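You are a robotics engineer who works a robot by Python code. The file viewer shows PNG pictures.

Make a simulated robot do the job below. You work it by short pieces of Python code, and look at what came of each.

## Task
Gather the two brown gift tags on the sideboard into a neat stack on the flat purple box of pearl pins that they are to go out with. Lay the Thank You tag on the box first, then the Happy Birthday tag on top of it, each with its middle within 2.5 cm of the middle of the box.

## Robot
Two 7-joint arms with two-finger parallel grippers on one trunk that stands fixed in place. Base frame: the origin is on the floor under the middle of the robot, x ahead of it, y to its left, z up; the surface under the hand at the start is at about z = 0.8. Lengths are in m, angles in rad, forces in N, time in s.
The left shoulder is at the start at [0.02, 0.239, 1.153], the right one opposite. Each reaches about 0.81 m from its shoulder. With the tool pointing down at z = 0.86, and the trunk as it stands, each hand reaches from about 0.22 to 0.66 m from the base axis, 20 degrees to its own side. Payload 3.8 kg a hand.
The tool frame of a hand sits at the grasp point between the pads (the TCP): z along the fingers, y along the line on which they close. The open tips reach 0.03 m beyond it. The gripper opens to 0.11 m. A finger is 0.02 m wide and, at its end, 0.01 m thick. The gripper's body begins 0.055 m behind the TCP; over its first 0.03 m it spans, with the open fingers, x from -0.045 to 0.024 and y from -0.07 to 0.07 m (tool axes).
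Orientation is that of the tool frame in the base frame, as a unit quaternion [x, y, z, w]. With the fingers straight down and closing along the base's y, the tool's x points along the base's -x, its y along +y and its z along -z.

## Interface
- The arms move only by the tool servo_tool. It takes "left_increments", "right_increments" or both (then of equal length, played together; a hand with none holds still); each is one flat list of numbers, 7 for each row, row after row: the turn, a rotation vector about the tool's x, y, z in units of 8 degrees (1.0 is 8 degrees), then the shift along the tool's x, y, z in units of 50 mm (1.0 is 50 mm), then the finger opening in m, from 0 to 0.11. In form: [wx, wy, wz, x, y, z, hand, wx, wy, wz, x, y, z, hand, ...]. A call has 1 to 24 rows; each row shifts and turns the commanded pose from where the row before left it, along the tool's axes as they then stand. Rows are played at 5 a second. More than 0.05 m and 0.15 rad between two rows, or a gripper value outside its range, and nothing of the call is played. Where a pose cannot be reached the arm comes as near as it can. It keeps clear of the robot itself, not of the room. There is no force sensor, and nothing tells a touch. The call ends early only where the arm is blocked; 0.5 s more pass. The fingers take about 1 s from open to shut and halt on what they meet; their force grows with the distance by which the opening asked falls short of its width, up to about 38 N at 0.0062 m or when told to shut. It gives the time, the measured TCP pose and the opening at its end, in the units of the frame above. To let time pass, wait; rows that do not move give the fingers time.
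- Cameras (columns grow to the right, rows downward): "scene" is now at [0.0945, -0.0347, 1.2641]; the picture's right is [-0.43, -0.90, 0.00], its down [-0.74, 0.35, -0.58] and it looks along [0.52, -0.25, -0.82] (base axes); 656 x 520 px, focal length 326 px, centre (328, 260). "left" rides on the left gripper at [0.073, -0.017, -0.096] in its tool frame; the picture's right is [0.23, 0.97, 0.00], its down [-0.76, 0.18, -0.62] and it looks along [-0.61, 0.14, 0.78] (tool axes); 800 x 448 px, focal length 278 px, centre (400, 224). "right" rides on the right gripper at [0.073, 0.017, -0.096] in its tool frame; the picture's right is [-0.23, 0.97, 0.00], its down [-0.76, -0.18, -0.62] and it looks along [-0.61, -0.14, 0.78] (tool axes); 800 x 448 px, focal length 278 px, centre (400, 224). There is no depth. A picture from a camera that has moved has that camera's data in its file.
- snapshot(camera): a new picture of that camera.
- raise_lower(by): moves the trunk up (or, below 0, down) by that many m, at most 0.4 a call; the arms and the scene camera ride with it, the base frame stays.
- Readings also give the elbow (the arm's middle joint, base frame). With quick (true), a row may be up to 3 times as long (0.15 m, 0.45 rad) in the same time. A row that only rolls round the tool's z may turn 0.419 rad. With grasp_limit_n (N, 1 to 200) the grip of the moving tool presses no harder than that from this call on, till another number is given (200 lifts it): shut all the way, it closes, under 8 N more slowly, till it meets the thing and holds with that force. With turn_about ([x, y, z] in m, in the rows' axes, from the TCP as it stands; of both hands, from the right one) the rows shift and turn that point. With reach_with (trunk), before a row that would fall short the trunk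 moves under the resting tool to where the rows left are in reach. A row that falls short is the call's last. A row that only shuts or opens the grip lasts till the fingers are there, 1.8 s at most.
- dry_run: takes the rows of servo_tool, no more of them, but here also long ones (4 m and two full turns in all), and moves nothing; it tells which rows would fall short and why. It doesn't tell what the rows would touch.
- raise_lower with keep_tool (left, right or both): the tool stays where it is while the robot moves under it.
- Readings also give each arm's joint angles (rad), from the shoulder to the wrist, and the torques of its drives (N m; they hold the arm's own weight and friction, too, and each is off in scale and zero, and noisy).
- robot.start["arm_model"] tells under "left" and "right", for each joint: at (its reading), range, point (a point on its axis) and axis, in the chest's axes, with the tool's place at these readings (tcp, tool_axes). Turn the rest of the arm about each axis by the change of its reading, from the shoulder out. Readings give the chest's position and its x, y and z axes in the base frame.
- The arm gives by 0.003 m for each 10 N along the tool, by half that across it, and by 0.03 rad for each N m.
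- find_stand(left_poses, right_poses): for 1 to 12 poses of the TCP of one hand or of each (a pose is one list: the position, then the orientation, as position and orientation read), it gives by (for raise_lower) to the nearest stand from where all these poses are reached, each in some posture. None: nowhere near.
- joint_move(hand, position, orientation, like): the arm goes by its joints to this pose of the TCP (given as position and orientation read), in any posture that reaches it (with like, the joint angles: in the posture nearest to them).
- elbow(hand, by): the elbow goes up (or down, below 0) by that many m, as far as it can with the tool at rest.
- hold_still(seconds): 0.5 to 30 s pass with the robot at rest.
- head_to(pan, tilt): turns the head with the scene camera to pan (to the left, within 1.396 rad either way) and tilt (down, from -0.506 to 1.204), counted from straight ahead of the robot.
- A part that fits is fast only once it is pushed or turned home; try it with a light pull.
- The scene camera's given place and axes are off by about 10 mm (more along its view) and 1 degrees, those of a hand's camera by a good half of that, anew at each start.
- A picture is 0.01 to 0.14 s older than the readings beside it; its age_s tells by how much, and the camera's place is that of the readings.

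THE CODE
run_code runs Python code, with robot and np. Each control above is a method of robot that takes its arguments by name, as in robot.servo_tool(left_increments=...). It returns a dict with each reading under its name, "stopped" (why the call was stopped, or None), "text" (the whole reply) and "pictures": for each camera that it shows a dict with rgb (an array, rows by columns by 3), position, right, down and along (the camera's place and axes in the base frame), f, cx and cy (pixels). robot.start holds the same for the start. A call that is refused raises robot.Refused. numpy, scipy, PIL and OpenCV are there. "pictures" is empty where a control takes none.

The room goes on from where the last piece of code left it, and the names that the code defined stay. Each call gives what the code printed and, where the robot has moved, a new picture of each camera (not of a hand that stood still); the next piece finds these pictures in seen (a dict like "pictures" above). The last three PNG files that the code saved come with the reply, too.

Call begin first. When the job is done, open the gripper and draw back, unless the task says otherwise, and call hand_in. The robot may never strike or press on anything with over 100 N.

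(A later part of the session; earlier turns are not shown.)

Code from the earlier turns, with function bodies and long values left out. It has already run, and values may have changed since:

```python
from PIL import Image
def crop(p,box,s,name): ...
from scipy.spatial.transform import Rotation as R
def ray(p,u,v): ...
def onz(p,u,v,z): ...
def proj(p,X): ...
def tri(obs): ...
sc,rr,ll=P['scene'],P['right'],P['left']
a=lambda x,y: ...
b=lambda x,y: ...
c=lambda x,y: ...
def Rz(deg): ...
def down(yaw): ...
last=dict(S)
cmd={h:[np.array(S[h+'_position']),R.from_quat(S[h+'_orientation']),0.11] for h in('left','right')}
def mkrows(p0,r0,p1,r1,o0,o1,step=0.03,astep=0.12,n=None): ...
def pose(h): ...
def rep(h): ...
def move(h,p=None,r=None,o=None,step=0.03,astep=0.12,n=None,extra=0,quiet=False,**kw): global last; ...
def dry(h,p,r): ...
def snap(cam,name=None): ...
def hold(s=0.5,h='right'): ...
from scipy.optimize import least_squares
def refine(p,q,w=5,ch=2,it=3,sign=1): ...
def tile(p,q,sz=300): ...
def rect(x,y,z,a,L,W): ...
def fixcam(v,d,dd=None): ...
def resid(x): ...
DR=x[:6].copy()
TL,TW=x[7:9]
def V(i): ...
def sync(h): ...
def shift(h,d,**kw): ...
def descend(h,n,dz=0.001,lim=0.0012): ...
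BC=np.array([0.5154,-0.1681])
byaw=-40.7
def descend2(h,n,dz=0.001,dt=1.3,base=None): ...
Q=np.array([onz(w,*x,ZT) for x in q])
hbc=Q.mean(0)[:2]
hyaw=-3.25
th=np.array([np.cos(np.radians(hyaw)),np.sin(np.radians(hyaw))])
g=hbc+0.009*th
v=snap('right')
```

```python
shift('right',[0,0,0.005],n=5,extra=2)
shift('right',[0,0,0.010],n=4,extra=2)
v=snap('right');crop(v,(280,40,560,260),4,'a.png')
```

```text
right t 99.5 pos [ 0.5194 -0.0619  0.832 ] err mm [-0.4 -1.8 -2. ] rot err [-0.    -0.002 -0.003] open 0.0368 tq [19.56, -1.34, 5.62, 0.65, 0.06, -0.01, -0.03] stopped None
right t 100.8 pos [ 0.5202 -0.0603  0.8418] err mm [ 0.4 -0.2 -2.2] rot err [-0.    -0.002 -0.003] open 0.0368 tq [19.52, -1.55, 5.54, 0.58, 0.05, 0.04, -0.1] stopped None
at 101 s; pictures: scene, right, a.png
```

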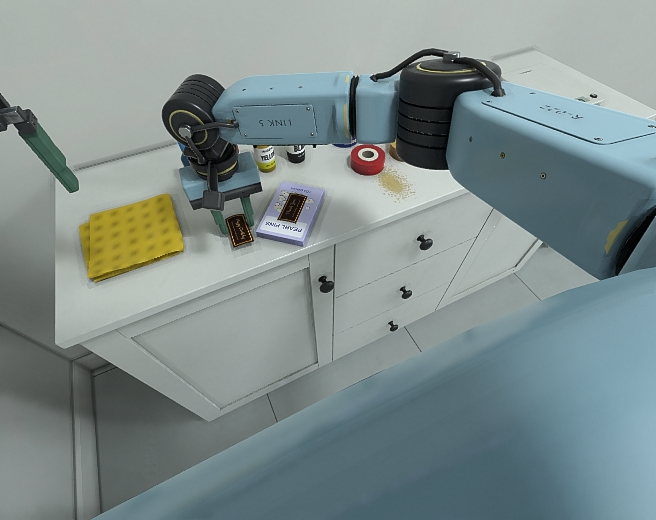

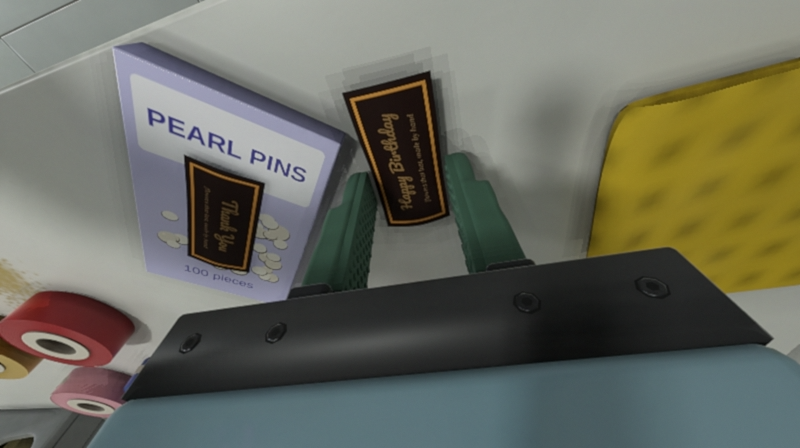

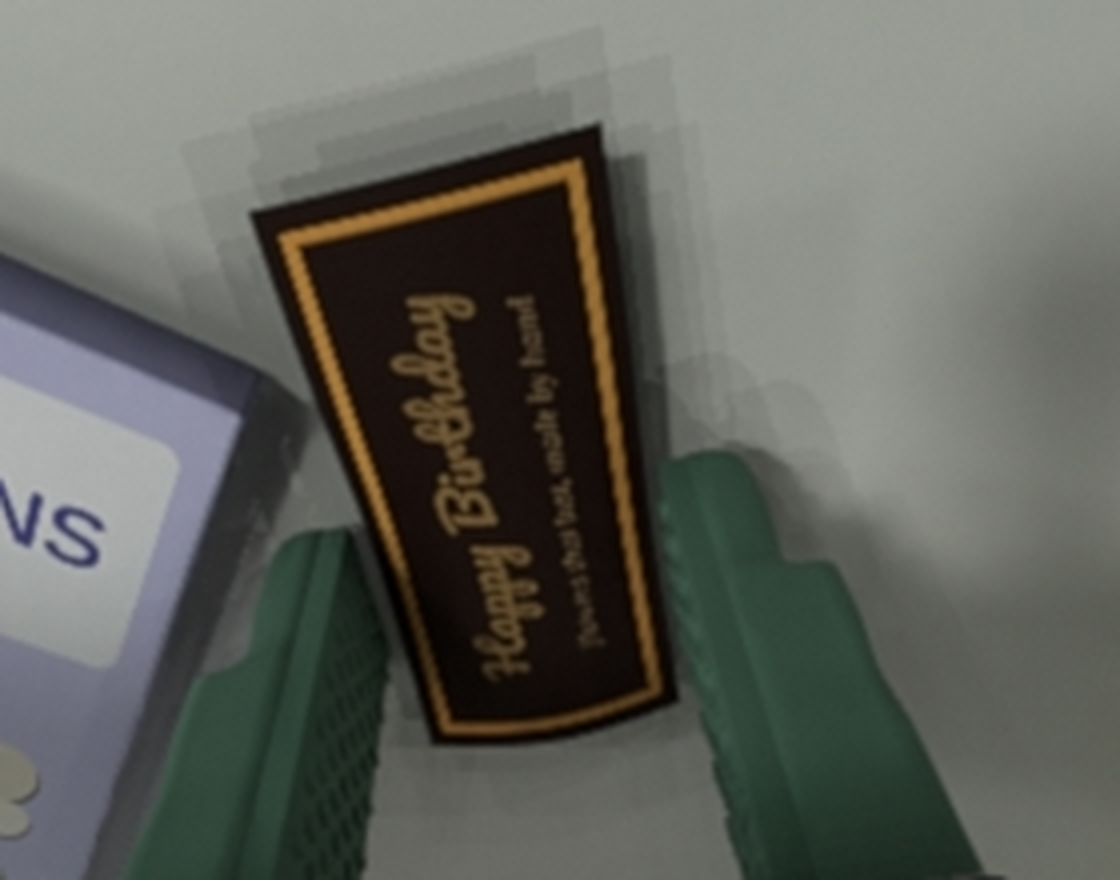

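```python
shift('right',[0,0,0.046],step=0.008,extra=2)
v=snap('right');w=V(-1);p,r=pose('right')
Qh=np.array([onz(w,280+u/4,40+v_/4,p[2]-0.0275+0.0005) for u,v_ in[(249,212),(602,122),(679,701),(433,744)]])
Qt=r.inv().apply(Qh-p);print(Qt,Qt.mean(0));off=Qt.mean(0)
print('held ang',np.degrees(np.arctan2(*(Qt[0]+Qt[1]-Qt[2]-Qt[3])[1::-1])))
T=rect(*BC,0.818,np.radians(byaw),TL,TW);q=refine(w,[proj(w,X) for X in T],w=6,it=4)
Q=np.array([onz(w,*x,0.8185) for x in q]);print(Q,Q.mean(0),np.degrees(np.arctan2(*(Q[2]+Q[3]-Q[0]-Q[1])[1::-1])))
Image.fromarray(tile(w,q,600)).save('a.png')
print('bottle tops',tri([(fixcam(rr,DR),555,253),(sc,292,108)]),tri([(fixcam(rr,DR),727,228),(sc,183,136)]))
print(last['right_joint angles'],last['text'][-420:])
print(dry('right',[*BC,0.89],down(-110)))
```

```text
right t 102.5 pos [ 0.5217 -0.0606  0.8889] err mm [ 1.9 -0.5 -1.1] rot err [-0.    -0.002 -0.003] open 0.0368 tq [20.85, -1.63, 6.1, 0.22, 0.07, 0.06, -0.06] stopped None
[[ 0.0486 -0.0181  0.0269]
 [ 0.0486  0.0184  0.0269]
 [-0.0233  0.0174  0.027 ]
 [-0.0234 -0.0174  0.027 ]] [0.0126 0.0001 0.027 ]
held ang 0.0778883255653233
[[ 0.4759 -0.1567  0.8185]
 [ 0.4992 -0.1297  0.8185]
 [ 0.5546 -0.1785  0.8185]
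 [ 0.5315 -0.205   0.8185]] [ 0.5153 -0.1675  0.8185] -41.166077654402415
bottle tops (array([ 0.6825, -0.2357,  0.9076]), [array([1.9, 3. ]), array([1.3, 2.3])]) (array([ 0.6824, -0.0218,  0.907 ]), [array([2.4, 2.7]), array([1.4, 2.1])])
[1.379, 0.264, -1.492, 1.262, -1.758, 1.539, -2.087]  angles: [1.379, 0.264, -1.492, 1.262, -1.758, 1.539, -2.087]
right_joint torques: [20.85, -1.63, 6.1, 0.22, 0.07, 0.06, -0.06]
right_elbow: [0.3348, -0.2937, 1.0901]
right joints allow a turn about the tool's z of: [5.411, -0.873]
trunk travel left (down, up): [-0.25, 0.32]
chest position: [-0.0004, -0.0001, 1.1523]
chest axes: [[1.0, 0.0, 0.0], [0.0, 1.0, -0.0001], [0.0, 0.0001, 1.0]]
head pan, tilt: [-0.44, 0.955]
every row is in reach
at 103 s; pictures: scene, right, a.png
```

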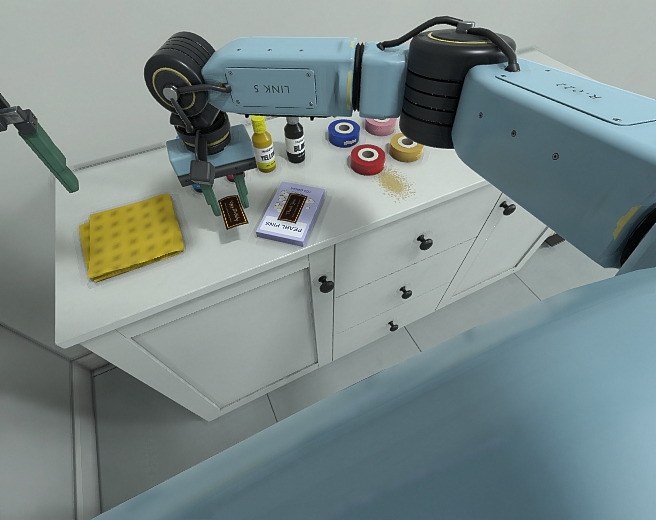

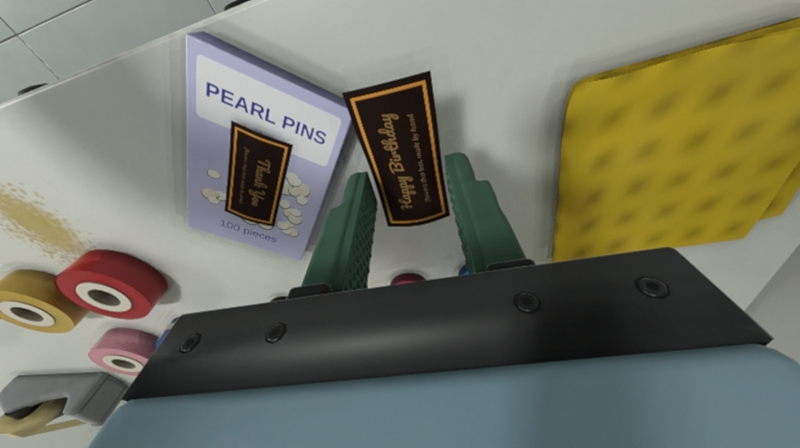

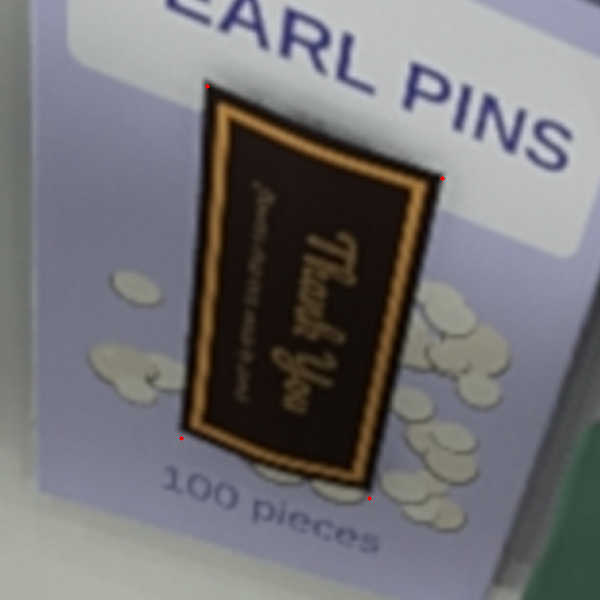

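```python
tyc=np.array([0.5146,-0.1668]);fy=-221.0
gp=tyc-down(fy).apply([0.0118,0,0])[:2];print(gp)
sync('right')
move('right',[*gp,0.89],down(-100),step=0.012,astep=0.09)
print(dry('right',[*gp,0.89],down(fy)))
move('right',[*gp,0.89],down(fy),astep=0.1,extra=2)
v=snap('right');crop(v,(240,0,600,260),4,'a.png')
```

```text
[ 0.5057 -0.1591]
right t 106.7 pos [ 0.5025 -0.1589  0.8904] err mm [-3.2  0.2  0.4] rot err [-0.    -0.003 -0.001] open 0.0368 tq [18.03, -0.24, 6.64, 0.47, 0.0, 0.04, -0.02] stopped None
every row is in reach
right t 111.5 pos [ 0.5034 -0.1593  0.8905] err mm [-2.3 -0.2  0.5] rot err [ 0.003 -0.003  0.004] open 0.0367 tq [17.81, 0.16, 5.91, 1.47, 0.07, 0.09, -0.07] stopped None
at 112 s; pictures: scene, right, a.png
```

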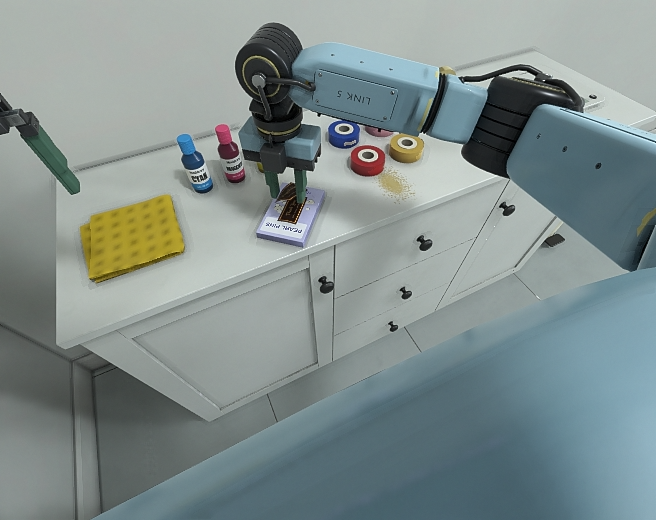

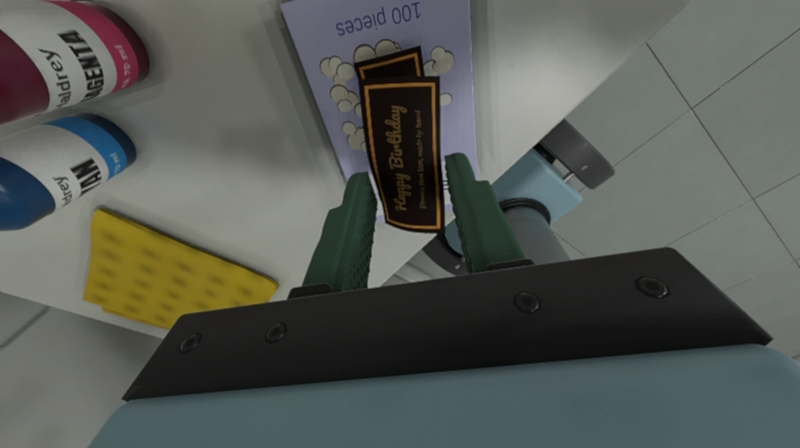

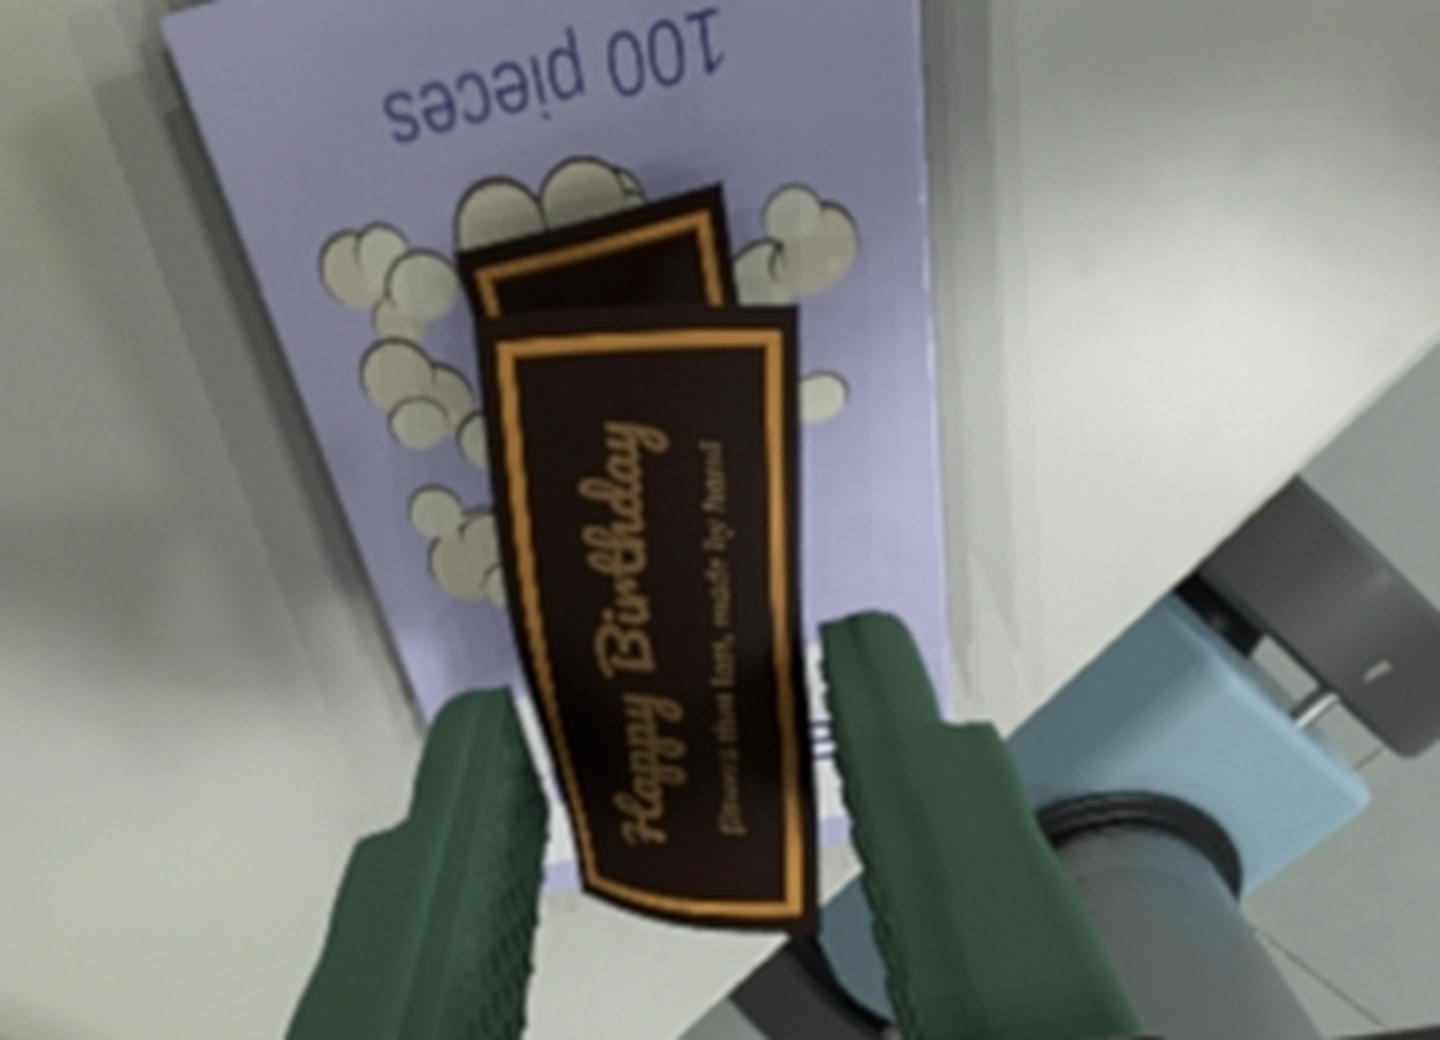

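```python
w=V(-1);p,r=pose('right')
uv=np.array([(240+u/4,v_/4) for u,v_ in[(472,319),(798,305),(818,936),(583,888)]])
def res2(x):
    Rm=R.from_rotvec(x[3:6]);pts=np.array([[.036,-.0178,0],[.036,.0178,0],[-.036,.0174,0],[-.036,-.0174,0]])
    X=p+r.apply(Rm.apply(pts)+x[:3]);return (np.array([proj(w,a) for a in X])-uv).ravel()
for rx in(-.4,0,.4):
    s=least_squares(res2,[.012,0,.027,rx,0,0]);print(s.x[:3],np.degrees(s.x[3:]),s.cost)
    print(R.from_rotvec(s.x[3:6]).apply(np.array([[.036,-.0178,0],[.036,.0178,0],[-.036,.0174,0],[-.036,-.0174,0]]))+s.x[:3])
crop(seen['scene'],(245,150,335,250),10,'a.png')
vl=snap('left');crop(vl,(0,0,200,200),5,'b.png')
```

```text
[0.0125 0.001  0.0192] [-26.6445  -3.6477   5.4422] 0.19585376898838122
[[ 0.0497 -0.011   0.0286]
 [ 0.0469  0.0207  0.0126]
 [-0.0246  0.0127  0.0099]
 [-0.0219 -0.0183  0.0256]]
[0.0125 0.001  0.0192] [-26.6445  -3.6477   5.4422] 0.19585376898844334
[[ 0.0497 -0.011   0.0286]
 [ 0.0469  0.0207  0.0126]
 [-0.0246  0.0127  0.0099]
 [-0.0219 -0.0183  0.0256]]
[0.0125 0.001  0.0192] [-26.6445  -3.6477   5.4422] 0.19585376898841877
[[ 0.0497 -0.011   0.0286]
 [ 0.0469  0.0207  0.0126]
 [-0.0246  0.0127  0.0099]
 [-0.0219 -0.0183  0.0256]]
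at 112 s; pictures: a.png, b.png
```

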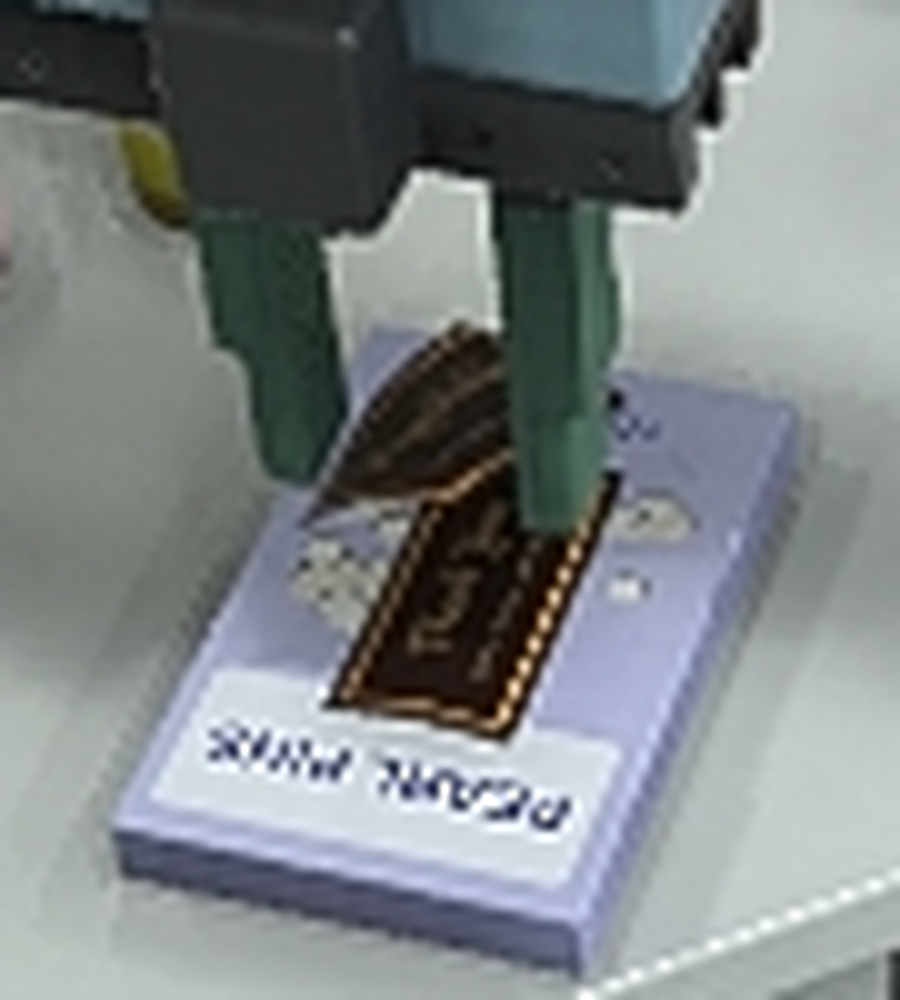

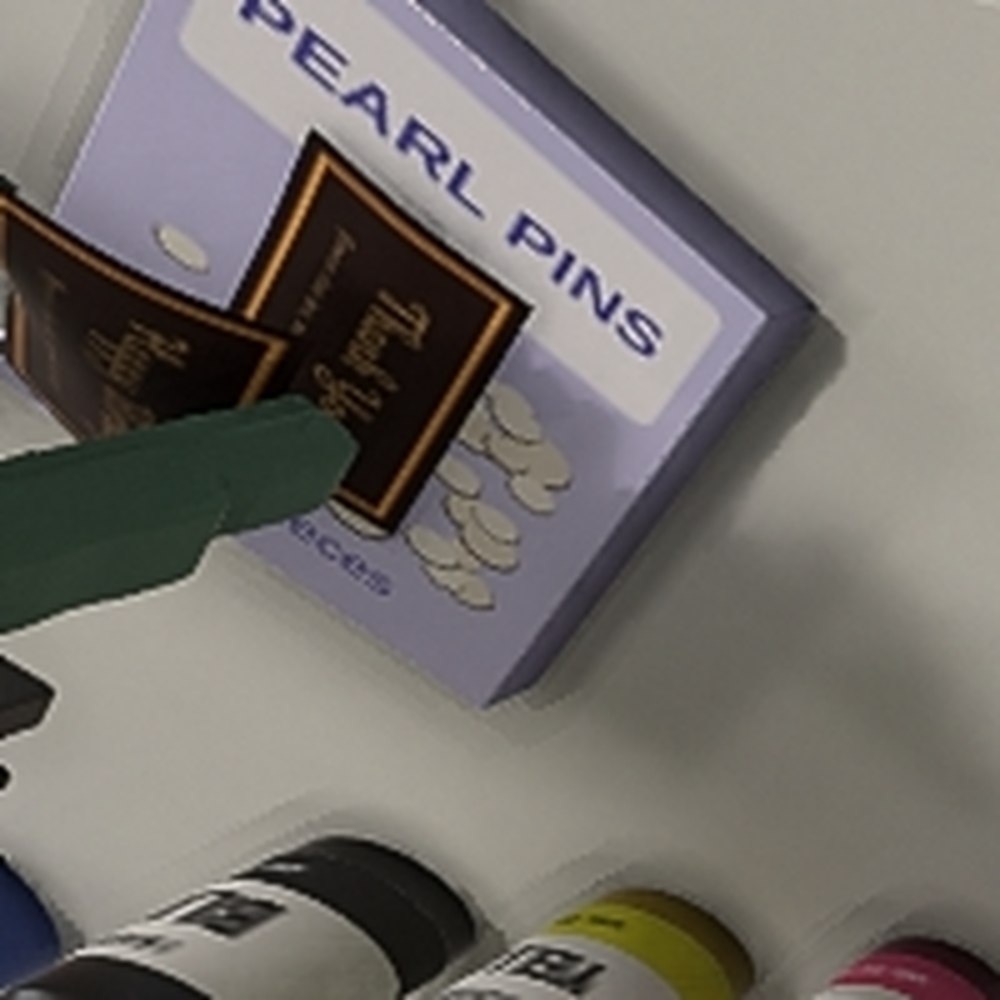

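```python
w=V(-2)
print([onz(w,240+u/4,v_/4,0.8185) for u,v_ in[(456,254),(722,182)]])
move('right',cmd['right'][0]+[0.0015,0,-0.034],down(fy+3),step=0.005,extra=1)
v=snap('right');crop(v,(280,20,560,260),4,'a.png')
```

```text
[array([ 0.5544, -0.1781,  0.8185]), array([ 0.5308, -0.2054,  0.8185])]
right t 113.3 pos [ 0.506  -0.1593  0.8563] err mm [-1.2 -0.2  0.3] rot err [ 0.003  0.001 -0.001] open 0.0367 tq [18.45, -0.46, 5.87, 1.11, -0.03, 0.04, -0.11] stopped None
at 113 s; pictures: scene, right, a.png
```

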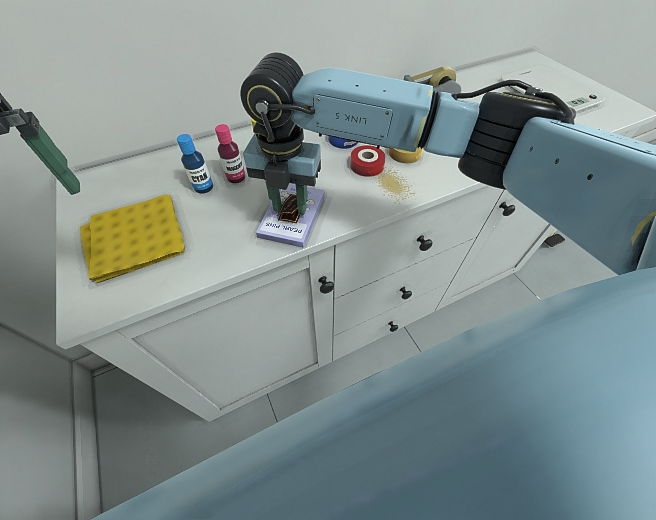

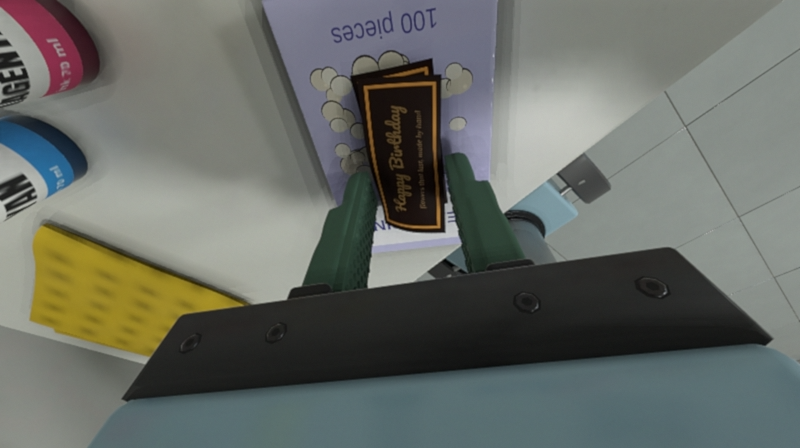

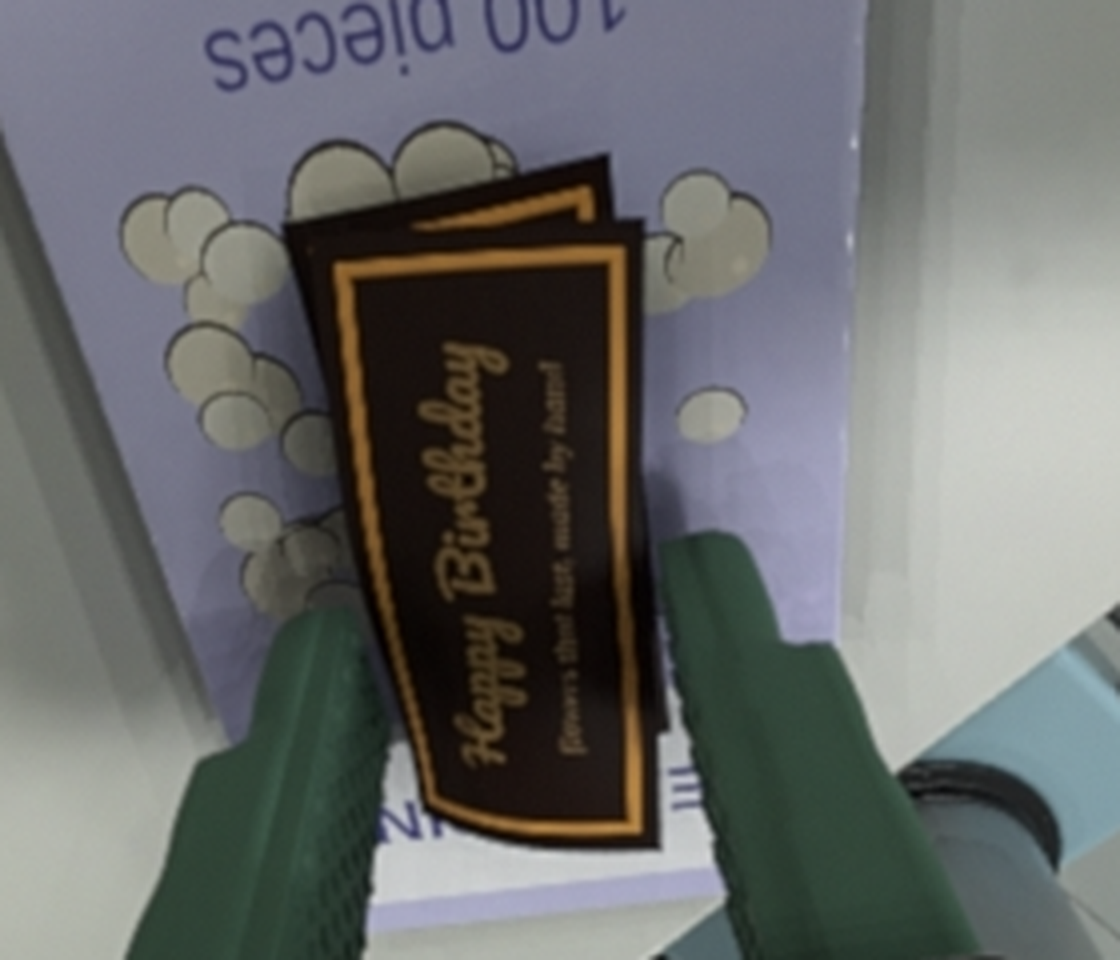

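```python
shift('right',[0.0003,-0.0005,-0.008],step=0.002,extra=1)
v=snap('right');crop(v,(280,20,560,260),3,'a.png')
move('right',o=0.040,extra=3)
v=snap('right');crop(v,(280,20,560,260),3,'b.png')
move('right',o=0.044,extra=3)
v=snap('right');crop(v,(280,20,560,260),4,'c.png')
```

```text
right t 114.7 pos [ 0.5053 -0.1599  0.8479] err mm [-2.2 -0.3 -0.1] rot err [ 0.003  0.001 -0.001] open 0.0367 tq [18.4, -0.13, 5.71, 2.25, 0.05, 0.08, 0.0] stopped None
right t 115.7 pos [ 0.5052 -0.1597  0.848 ] err mm [-2.3 -0.1  0. ] rot err [ 0.003  0.001 -0.001] open 0.0396 tq [18.07, -0.27, 5.82, 1.97, 0.06, -0.01, -0.05] stopped None
right t 116.9 pos [ 0.5052 -0.1597  0.848 ] err mm [-2.3 -0.1  0. ] rot err [ 0.003  0.001 -0.001] open 0.0439 tq [17.96, -0.08, 5.94, 1.74, 0.04, -0.01, -0.07] stopped None
at 117 s; pictures: scene, right, a.png, b.png, c.png
```

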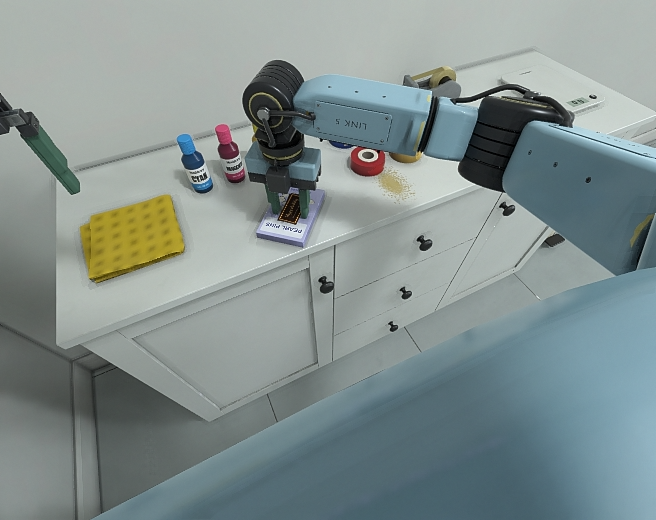

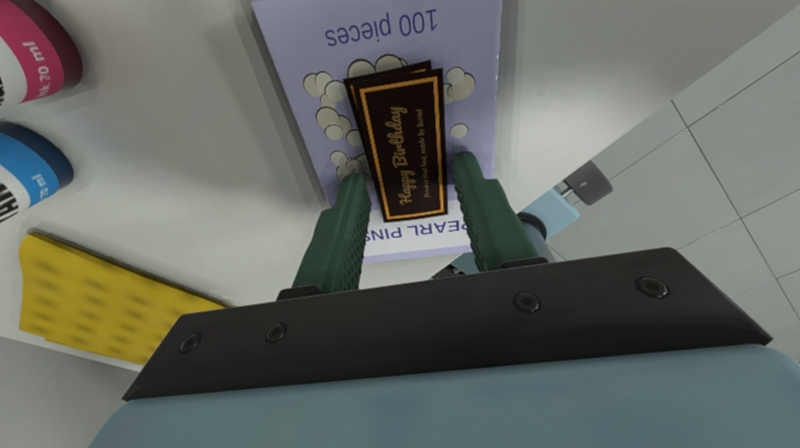

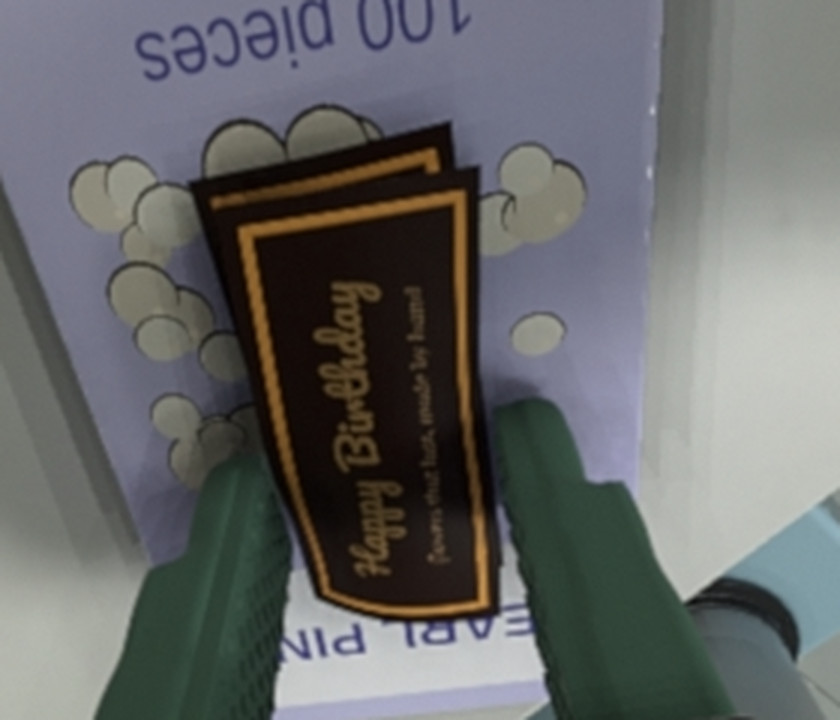

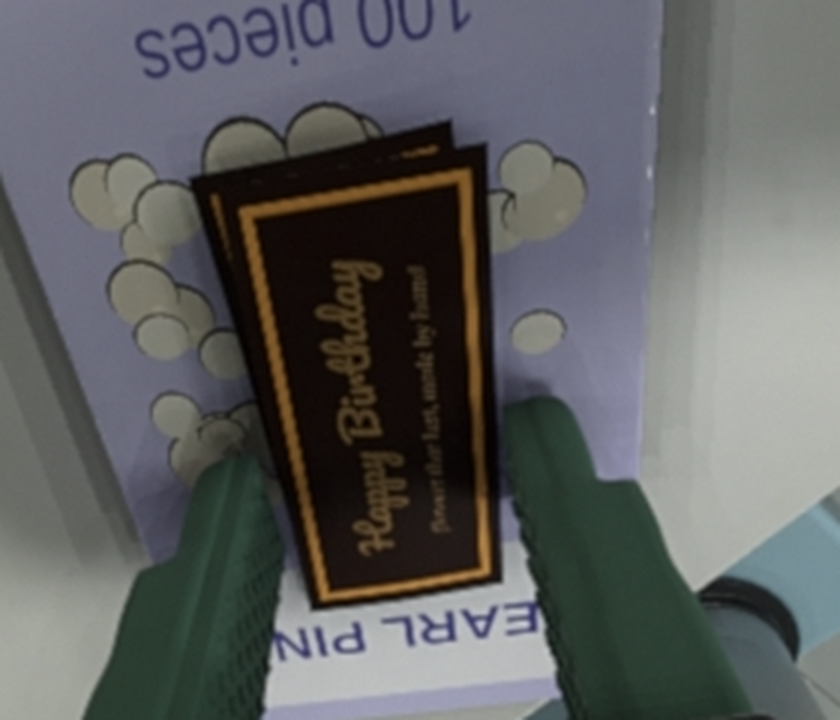

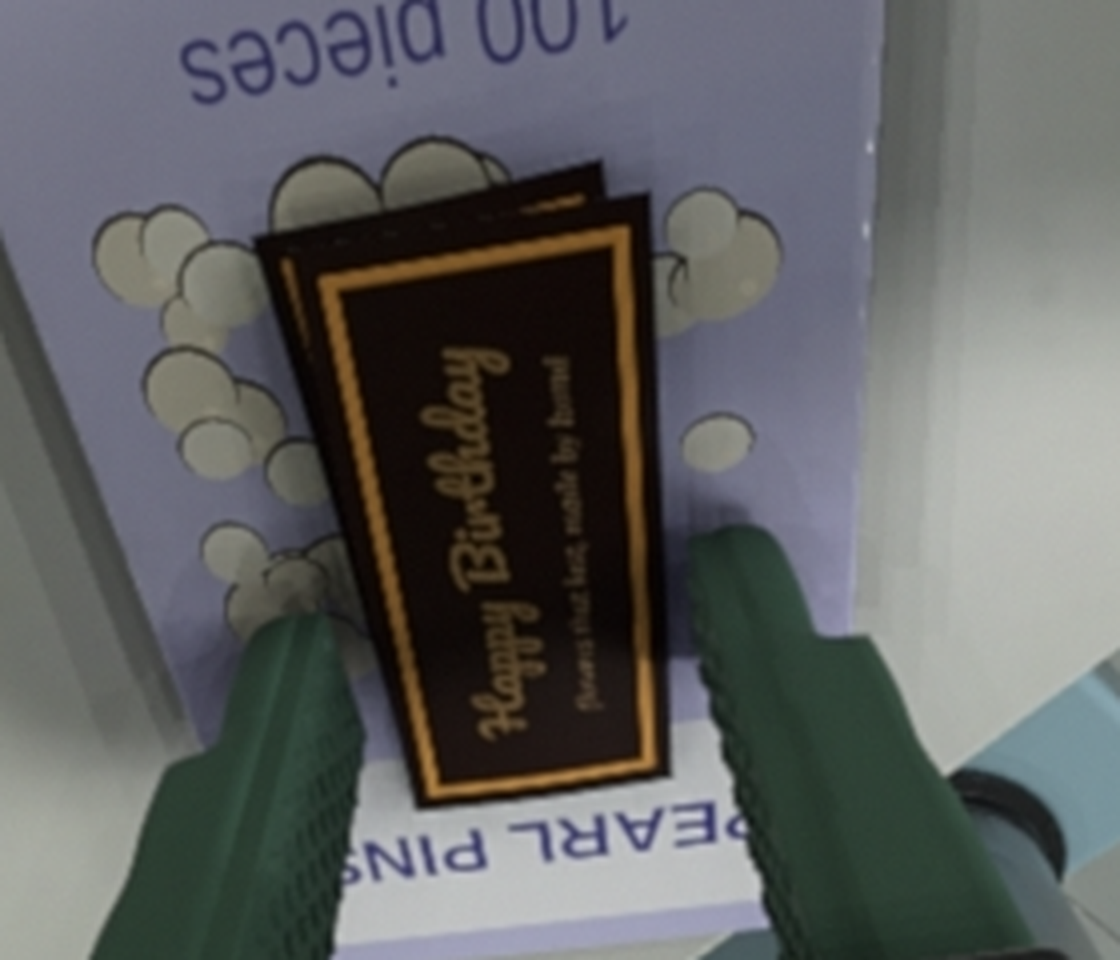

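```python
w=V(-1)
for z in (0.820,0.822):
  Qh=np.array([onz(w,280+u/4,20+v_/4,z) for u,v_ in[(292,254),(650,191),(671,777),(417,808)]]);print(Qh,Qh.mean(0),np.degrees(np.arctan2(*(Qh[0]+Qh[1]-Qh[2]-Qh[3])[1::-1])))
print([onz(w,280+u/4,20+v_/4,0.8185) for u,v_ in[(254,238),(603,160)]])
move('right',o=0.056,extra=2)
shift('right',[0,0,0.02],step=0.005)
shift('right',[0,0,0.03],step=0.01,extra=2)
v=snap('right');crop(v,(280,0,540,240),4,'a.png')
vl=snap('left');crop(vl,(0,0,200,200),5,'b.png')
```

```text
[[ 0.552  -0.1791  0.82  ]
 [ 0.5276 -0.2062  0.82  ]
 [ 0.4748 -0.1562  0.82  ]
 [ 0.4988 -0.1293  0.82  ]] [ 0.5133 -0.1677  0.82  ] -43.25342071638317
[[ 0.5521 -0.1796  0.822 ]
 [ 0.528  -0.2063  0.822 ]
 [ 0.476  -0.1571  0.822 ]
 [ 0.4997 -0.1306  0.822 ]] [ 0.5139 -0.1684  0.822 ] -43.253420716383246
[array([ 0.5559, -0.1775,  0.8185]), array([ 0.5328, -0.2051,  0.8185])]
right t 117.9 pos [ 0.5052 -0.1597  0.848 ] err mm [-2.3 -0.1  0. ] rot err [ 0.003  0.001 -0.001] open 0.0557 tq [18.39, -0.19, 5.89, 1.88, 0.0, 0.0, -0.06] stopped None
right t 119.0 pos [ 0.5059 -0.16    0.8687] err mm [-1.6 -0.4  0.7] rot err [ 0.004 -0.001 -0.001] open 0.0557 tq [18.15, -0.89, 5.47, 1.31, 0.15, 0.03, -0.08] stopped None
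right t 120.1 pos [ 0.5048 -0.1624  0.8969] err mm [-2.7 -2.8 -1.1] rot err [ 0.002 -0.001 -0.001] open 0.0557 tq [18.43, -0.28, 6.21, 1.5, 0.12, 0.09, -0.1] stopped None
at 120 s; pictures: scene, right, a.png, b.png
```

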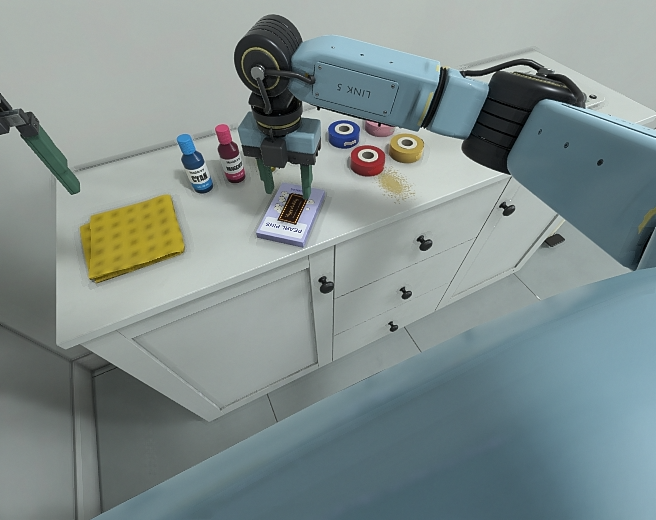

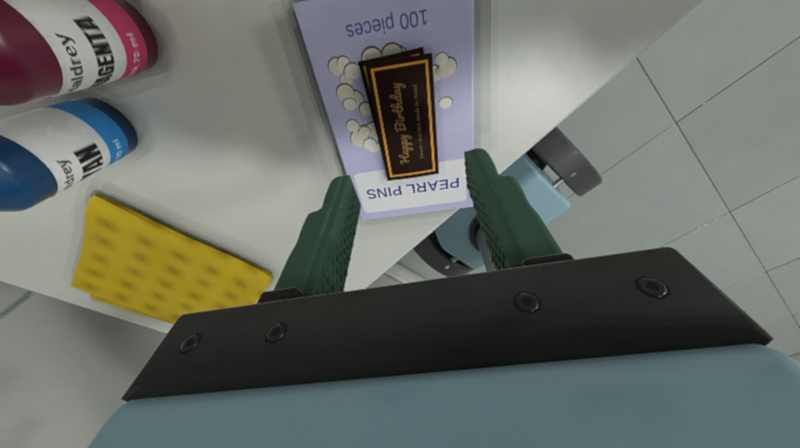

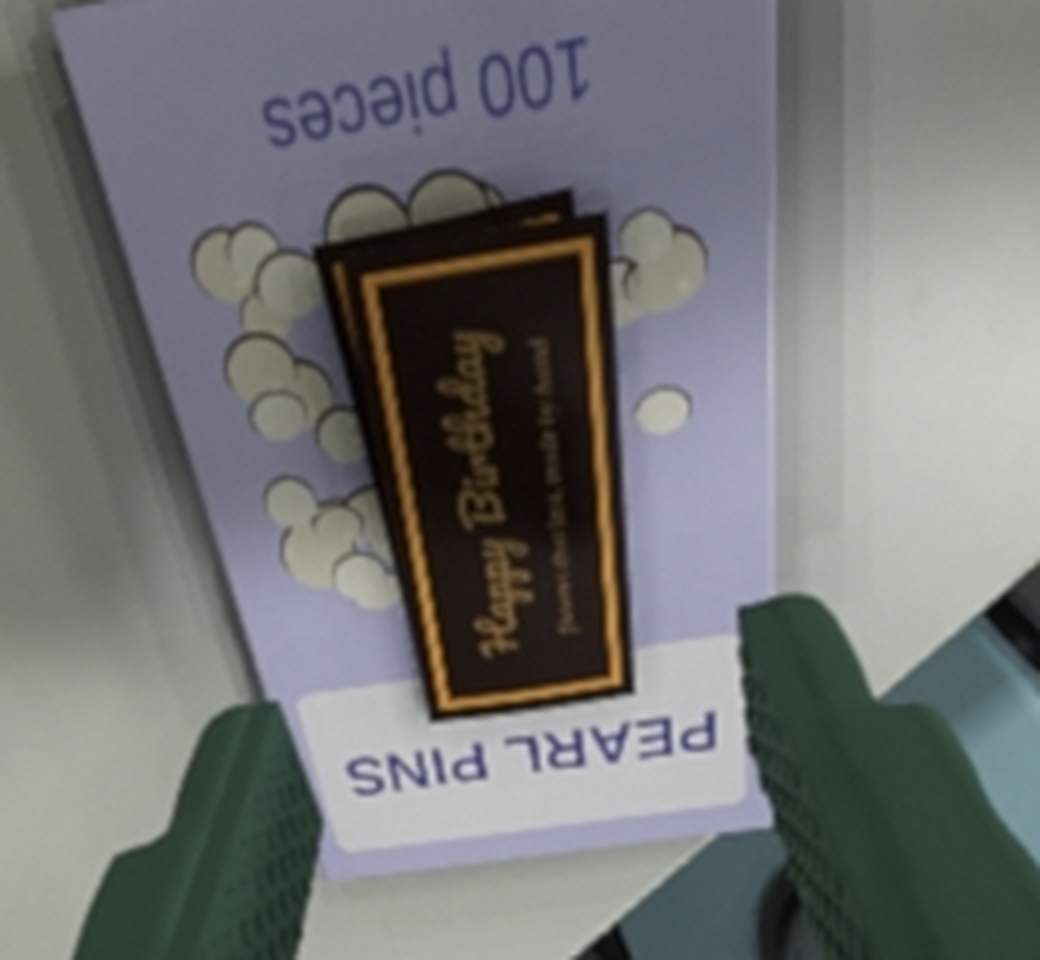

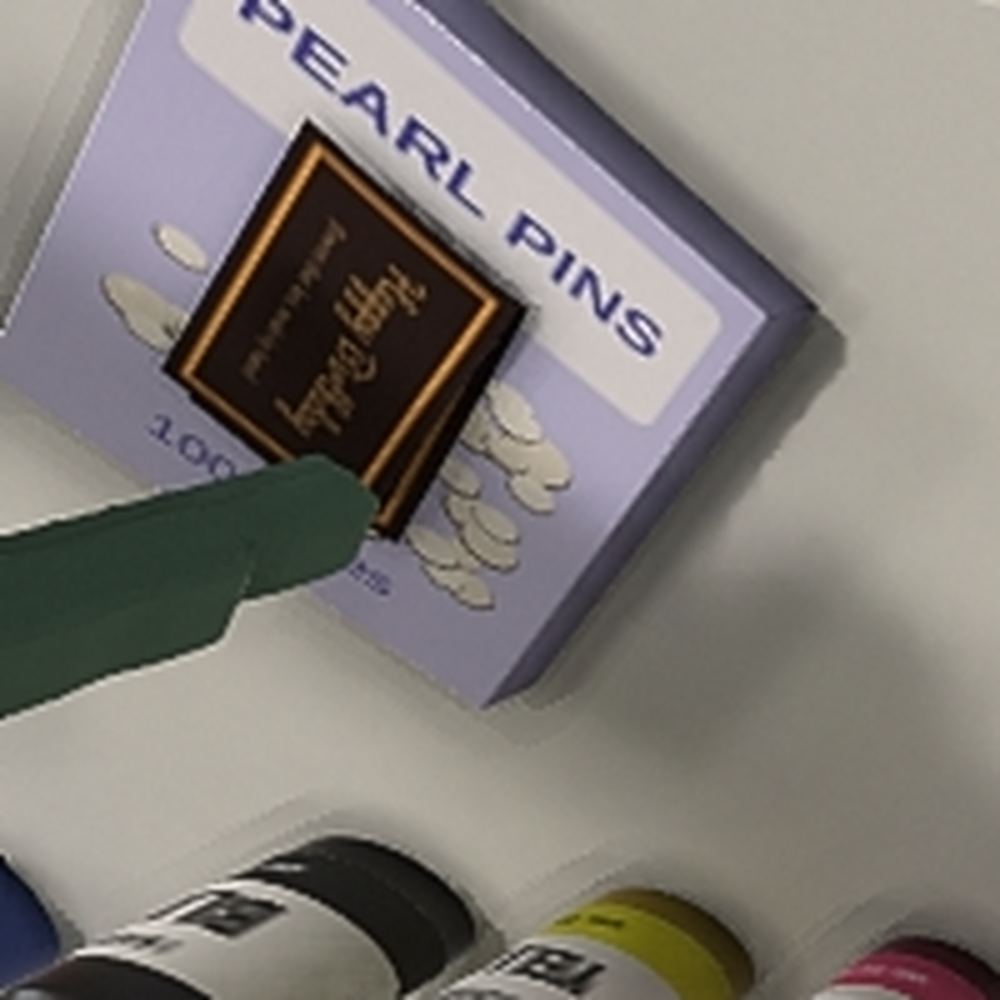

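```python
sync('right')
move('right',[0.50,-0.17,0.99],o=0.11,step=0.02,extra=1)
move('right',[0.49,-0.18,0.99],down(-110))
move('right',[0.49,-0.18,0.97],down(-20),extra=2);hold(2)
v=snap('right');w=V(-1)
T=rect(0.5136,-0.168,0.821,np.radians(-43.2),TL,TW);q=refine(w,[proj(w,X) for X in T],w=3,it=3)
Q=np.array([onz(w,*x,0.820) for x in q]);print('stack centre',Q.mean(0),'box centre',BC)
crop(v,(300,0,560,220),5,'a.png')
move('right',[0.4256,-0.3985,1.0954],down(0),extra=2);hold(2)
s2=snap('scene')
A=np.vstack([sc['rgb'][30:300],s2['rgb'][30:300]]);Image.fromarray(A).resize((1312,1080),Image.LANCZOS).save('b.png')
```

```text
right t 121.6 pos [ 0.5007 -0.1688  0.9914] err mm [0.7 1.2 1.4] rot err [ 0.002 -0.001  0.   ] open 0.11 tq [18.71, -0.66, 6.71, -0.14, 0.09, 0.12, -0.09] stopped None
right t 125.1 pos [ 0.4913 -0.1779  0.9905] err mm [1.3 2.1 0.5] rot err [0.    0.    0.005] open 0.11 tq [18.67, -0.02, 6.44, 0.11, 0.09, -0.1, -0.04] stopped None
right t 128.4 pos [ 0.4901 -0.1784  0.9708] err mm [0.1 1.6 0.8] rot err [ 0.002 -0.002 -0.001] open 0.11 tq [17.53, 0.11, 6.71, 0.13, 0.11, -0.01, 0.0] stopped None
right t 130.4 pos [ 0.4901 -0.1785  0.9707] err mm [0.1 1.5 0.7] rot err [-0.    -0.002 -0.001] open 0.11 tq [17.98, -0.18, 6.16, -0.33, 0.1, 0.04, -0.04] stopped None
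stack centre [ 0.5153 -0.1695  0.82  ] box centre [ 0.5154 -0.1681]
right t 132.8 pos [ 0.4267 -0.3969  1.0969] err mm [1.1 1.6 1.5] rot err [-0.002 -0.002  0.   ] open 0.11 tq [12.91, -2.0, 5.66, -0.36, -0.04, 0.09, 0.0] stopped None
right t 134.8 pos [ 0.4268 -0.3967  1.0967] err mm [1.2 1.8 1.3] rot err [-0.004 -0.002 -0.002] open 0.11 tq [13.3, -1.34, 6.35, -1.14, 0.11, 0.0, -0.09] stopped None
at 135 s; pictures: scene, right, a.png, b.png
```

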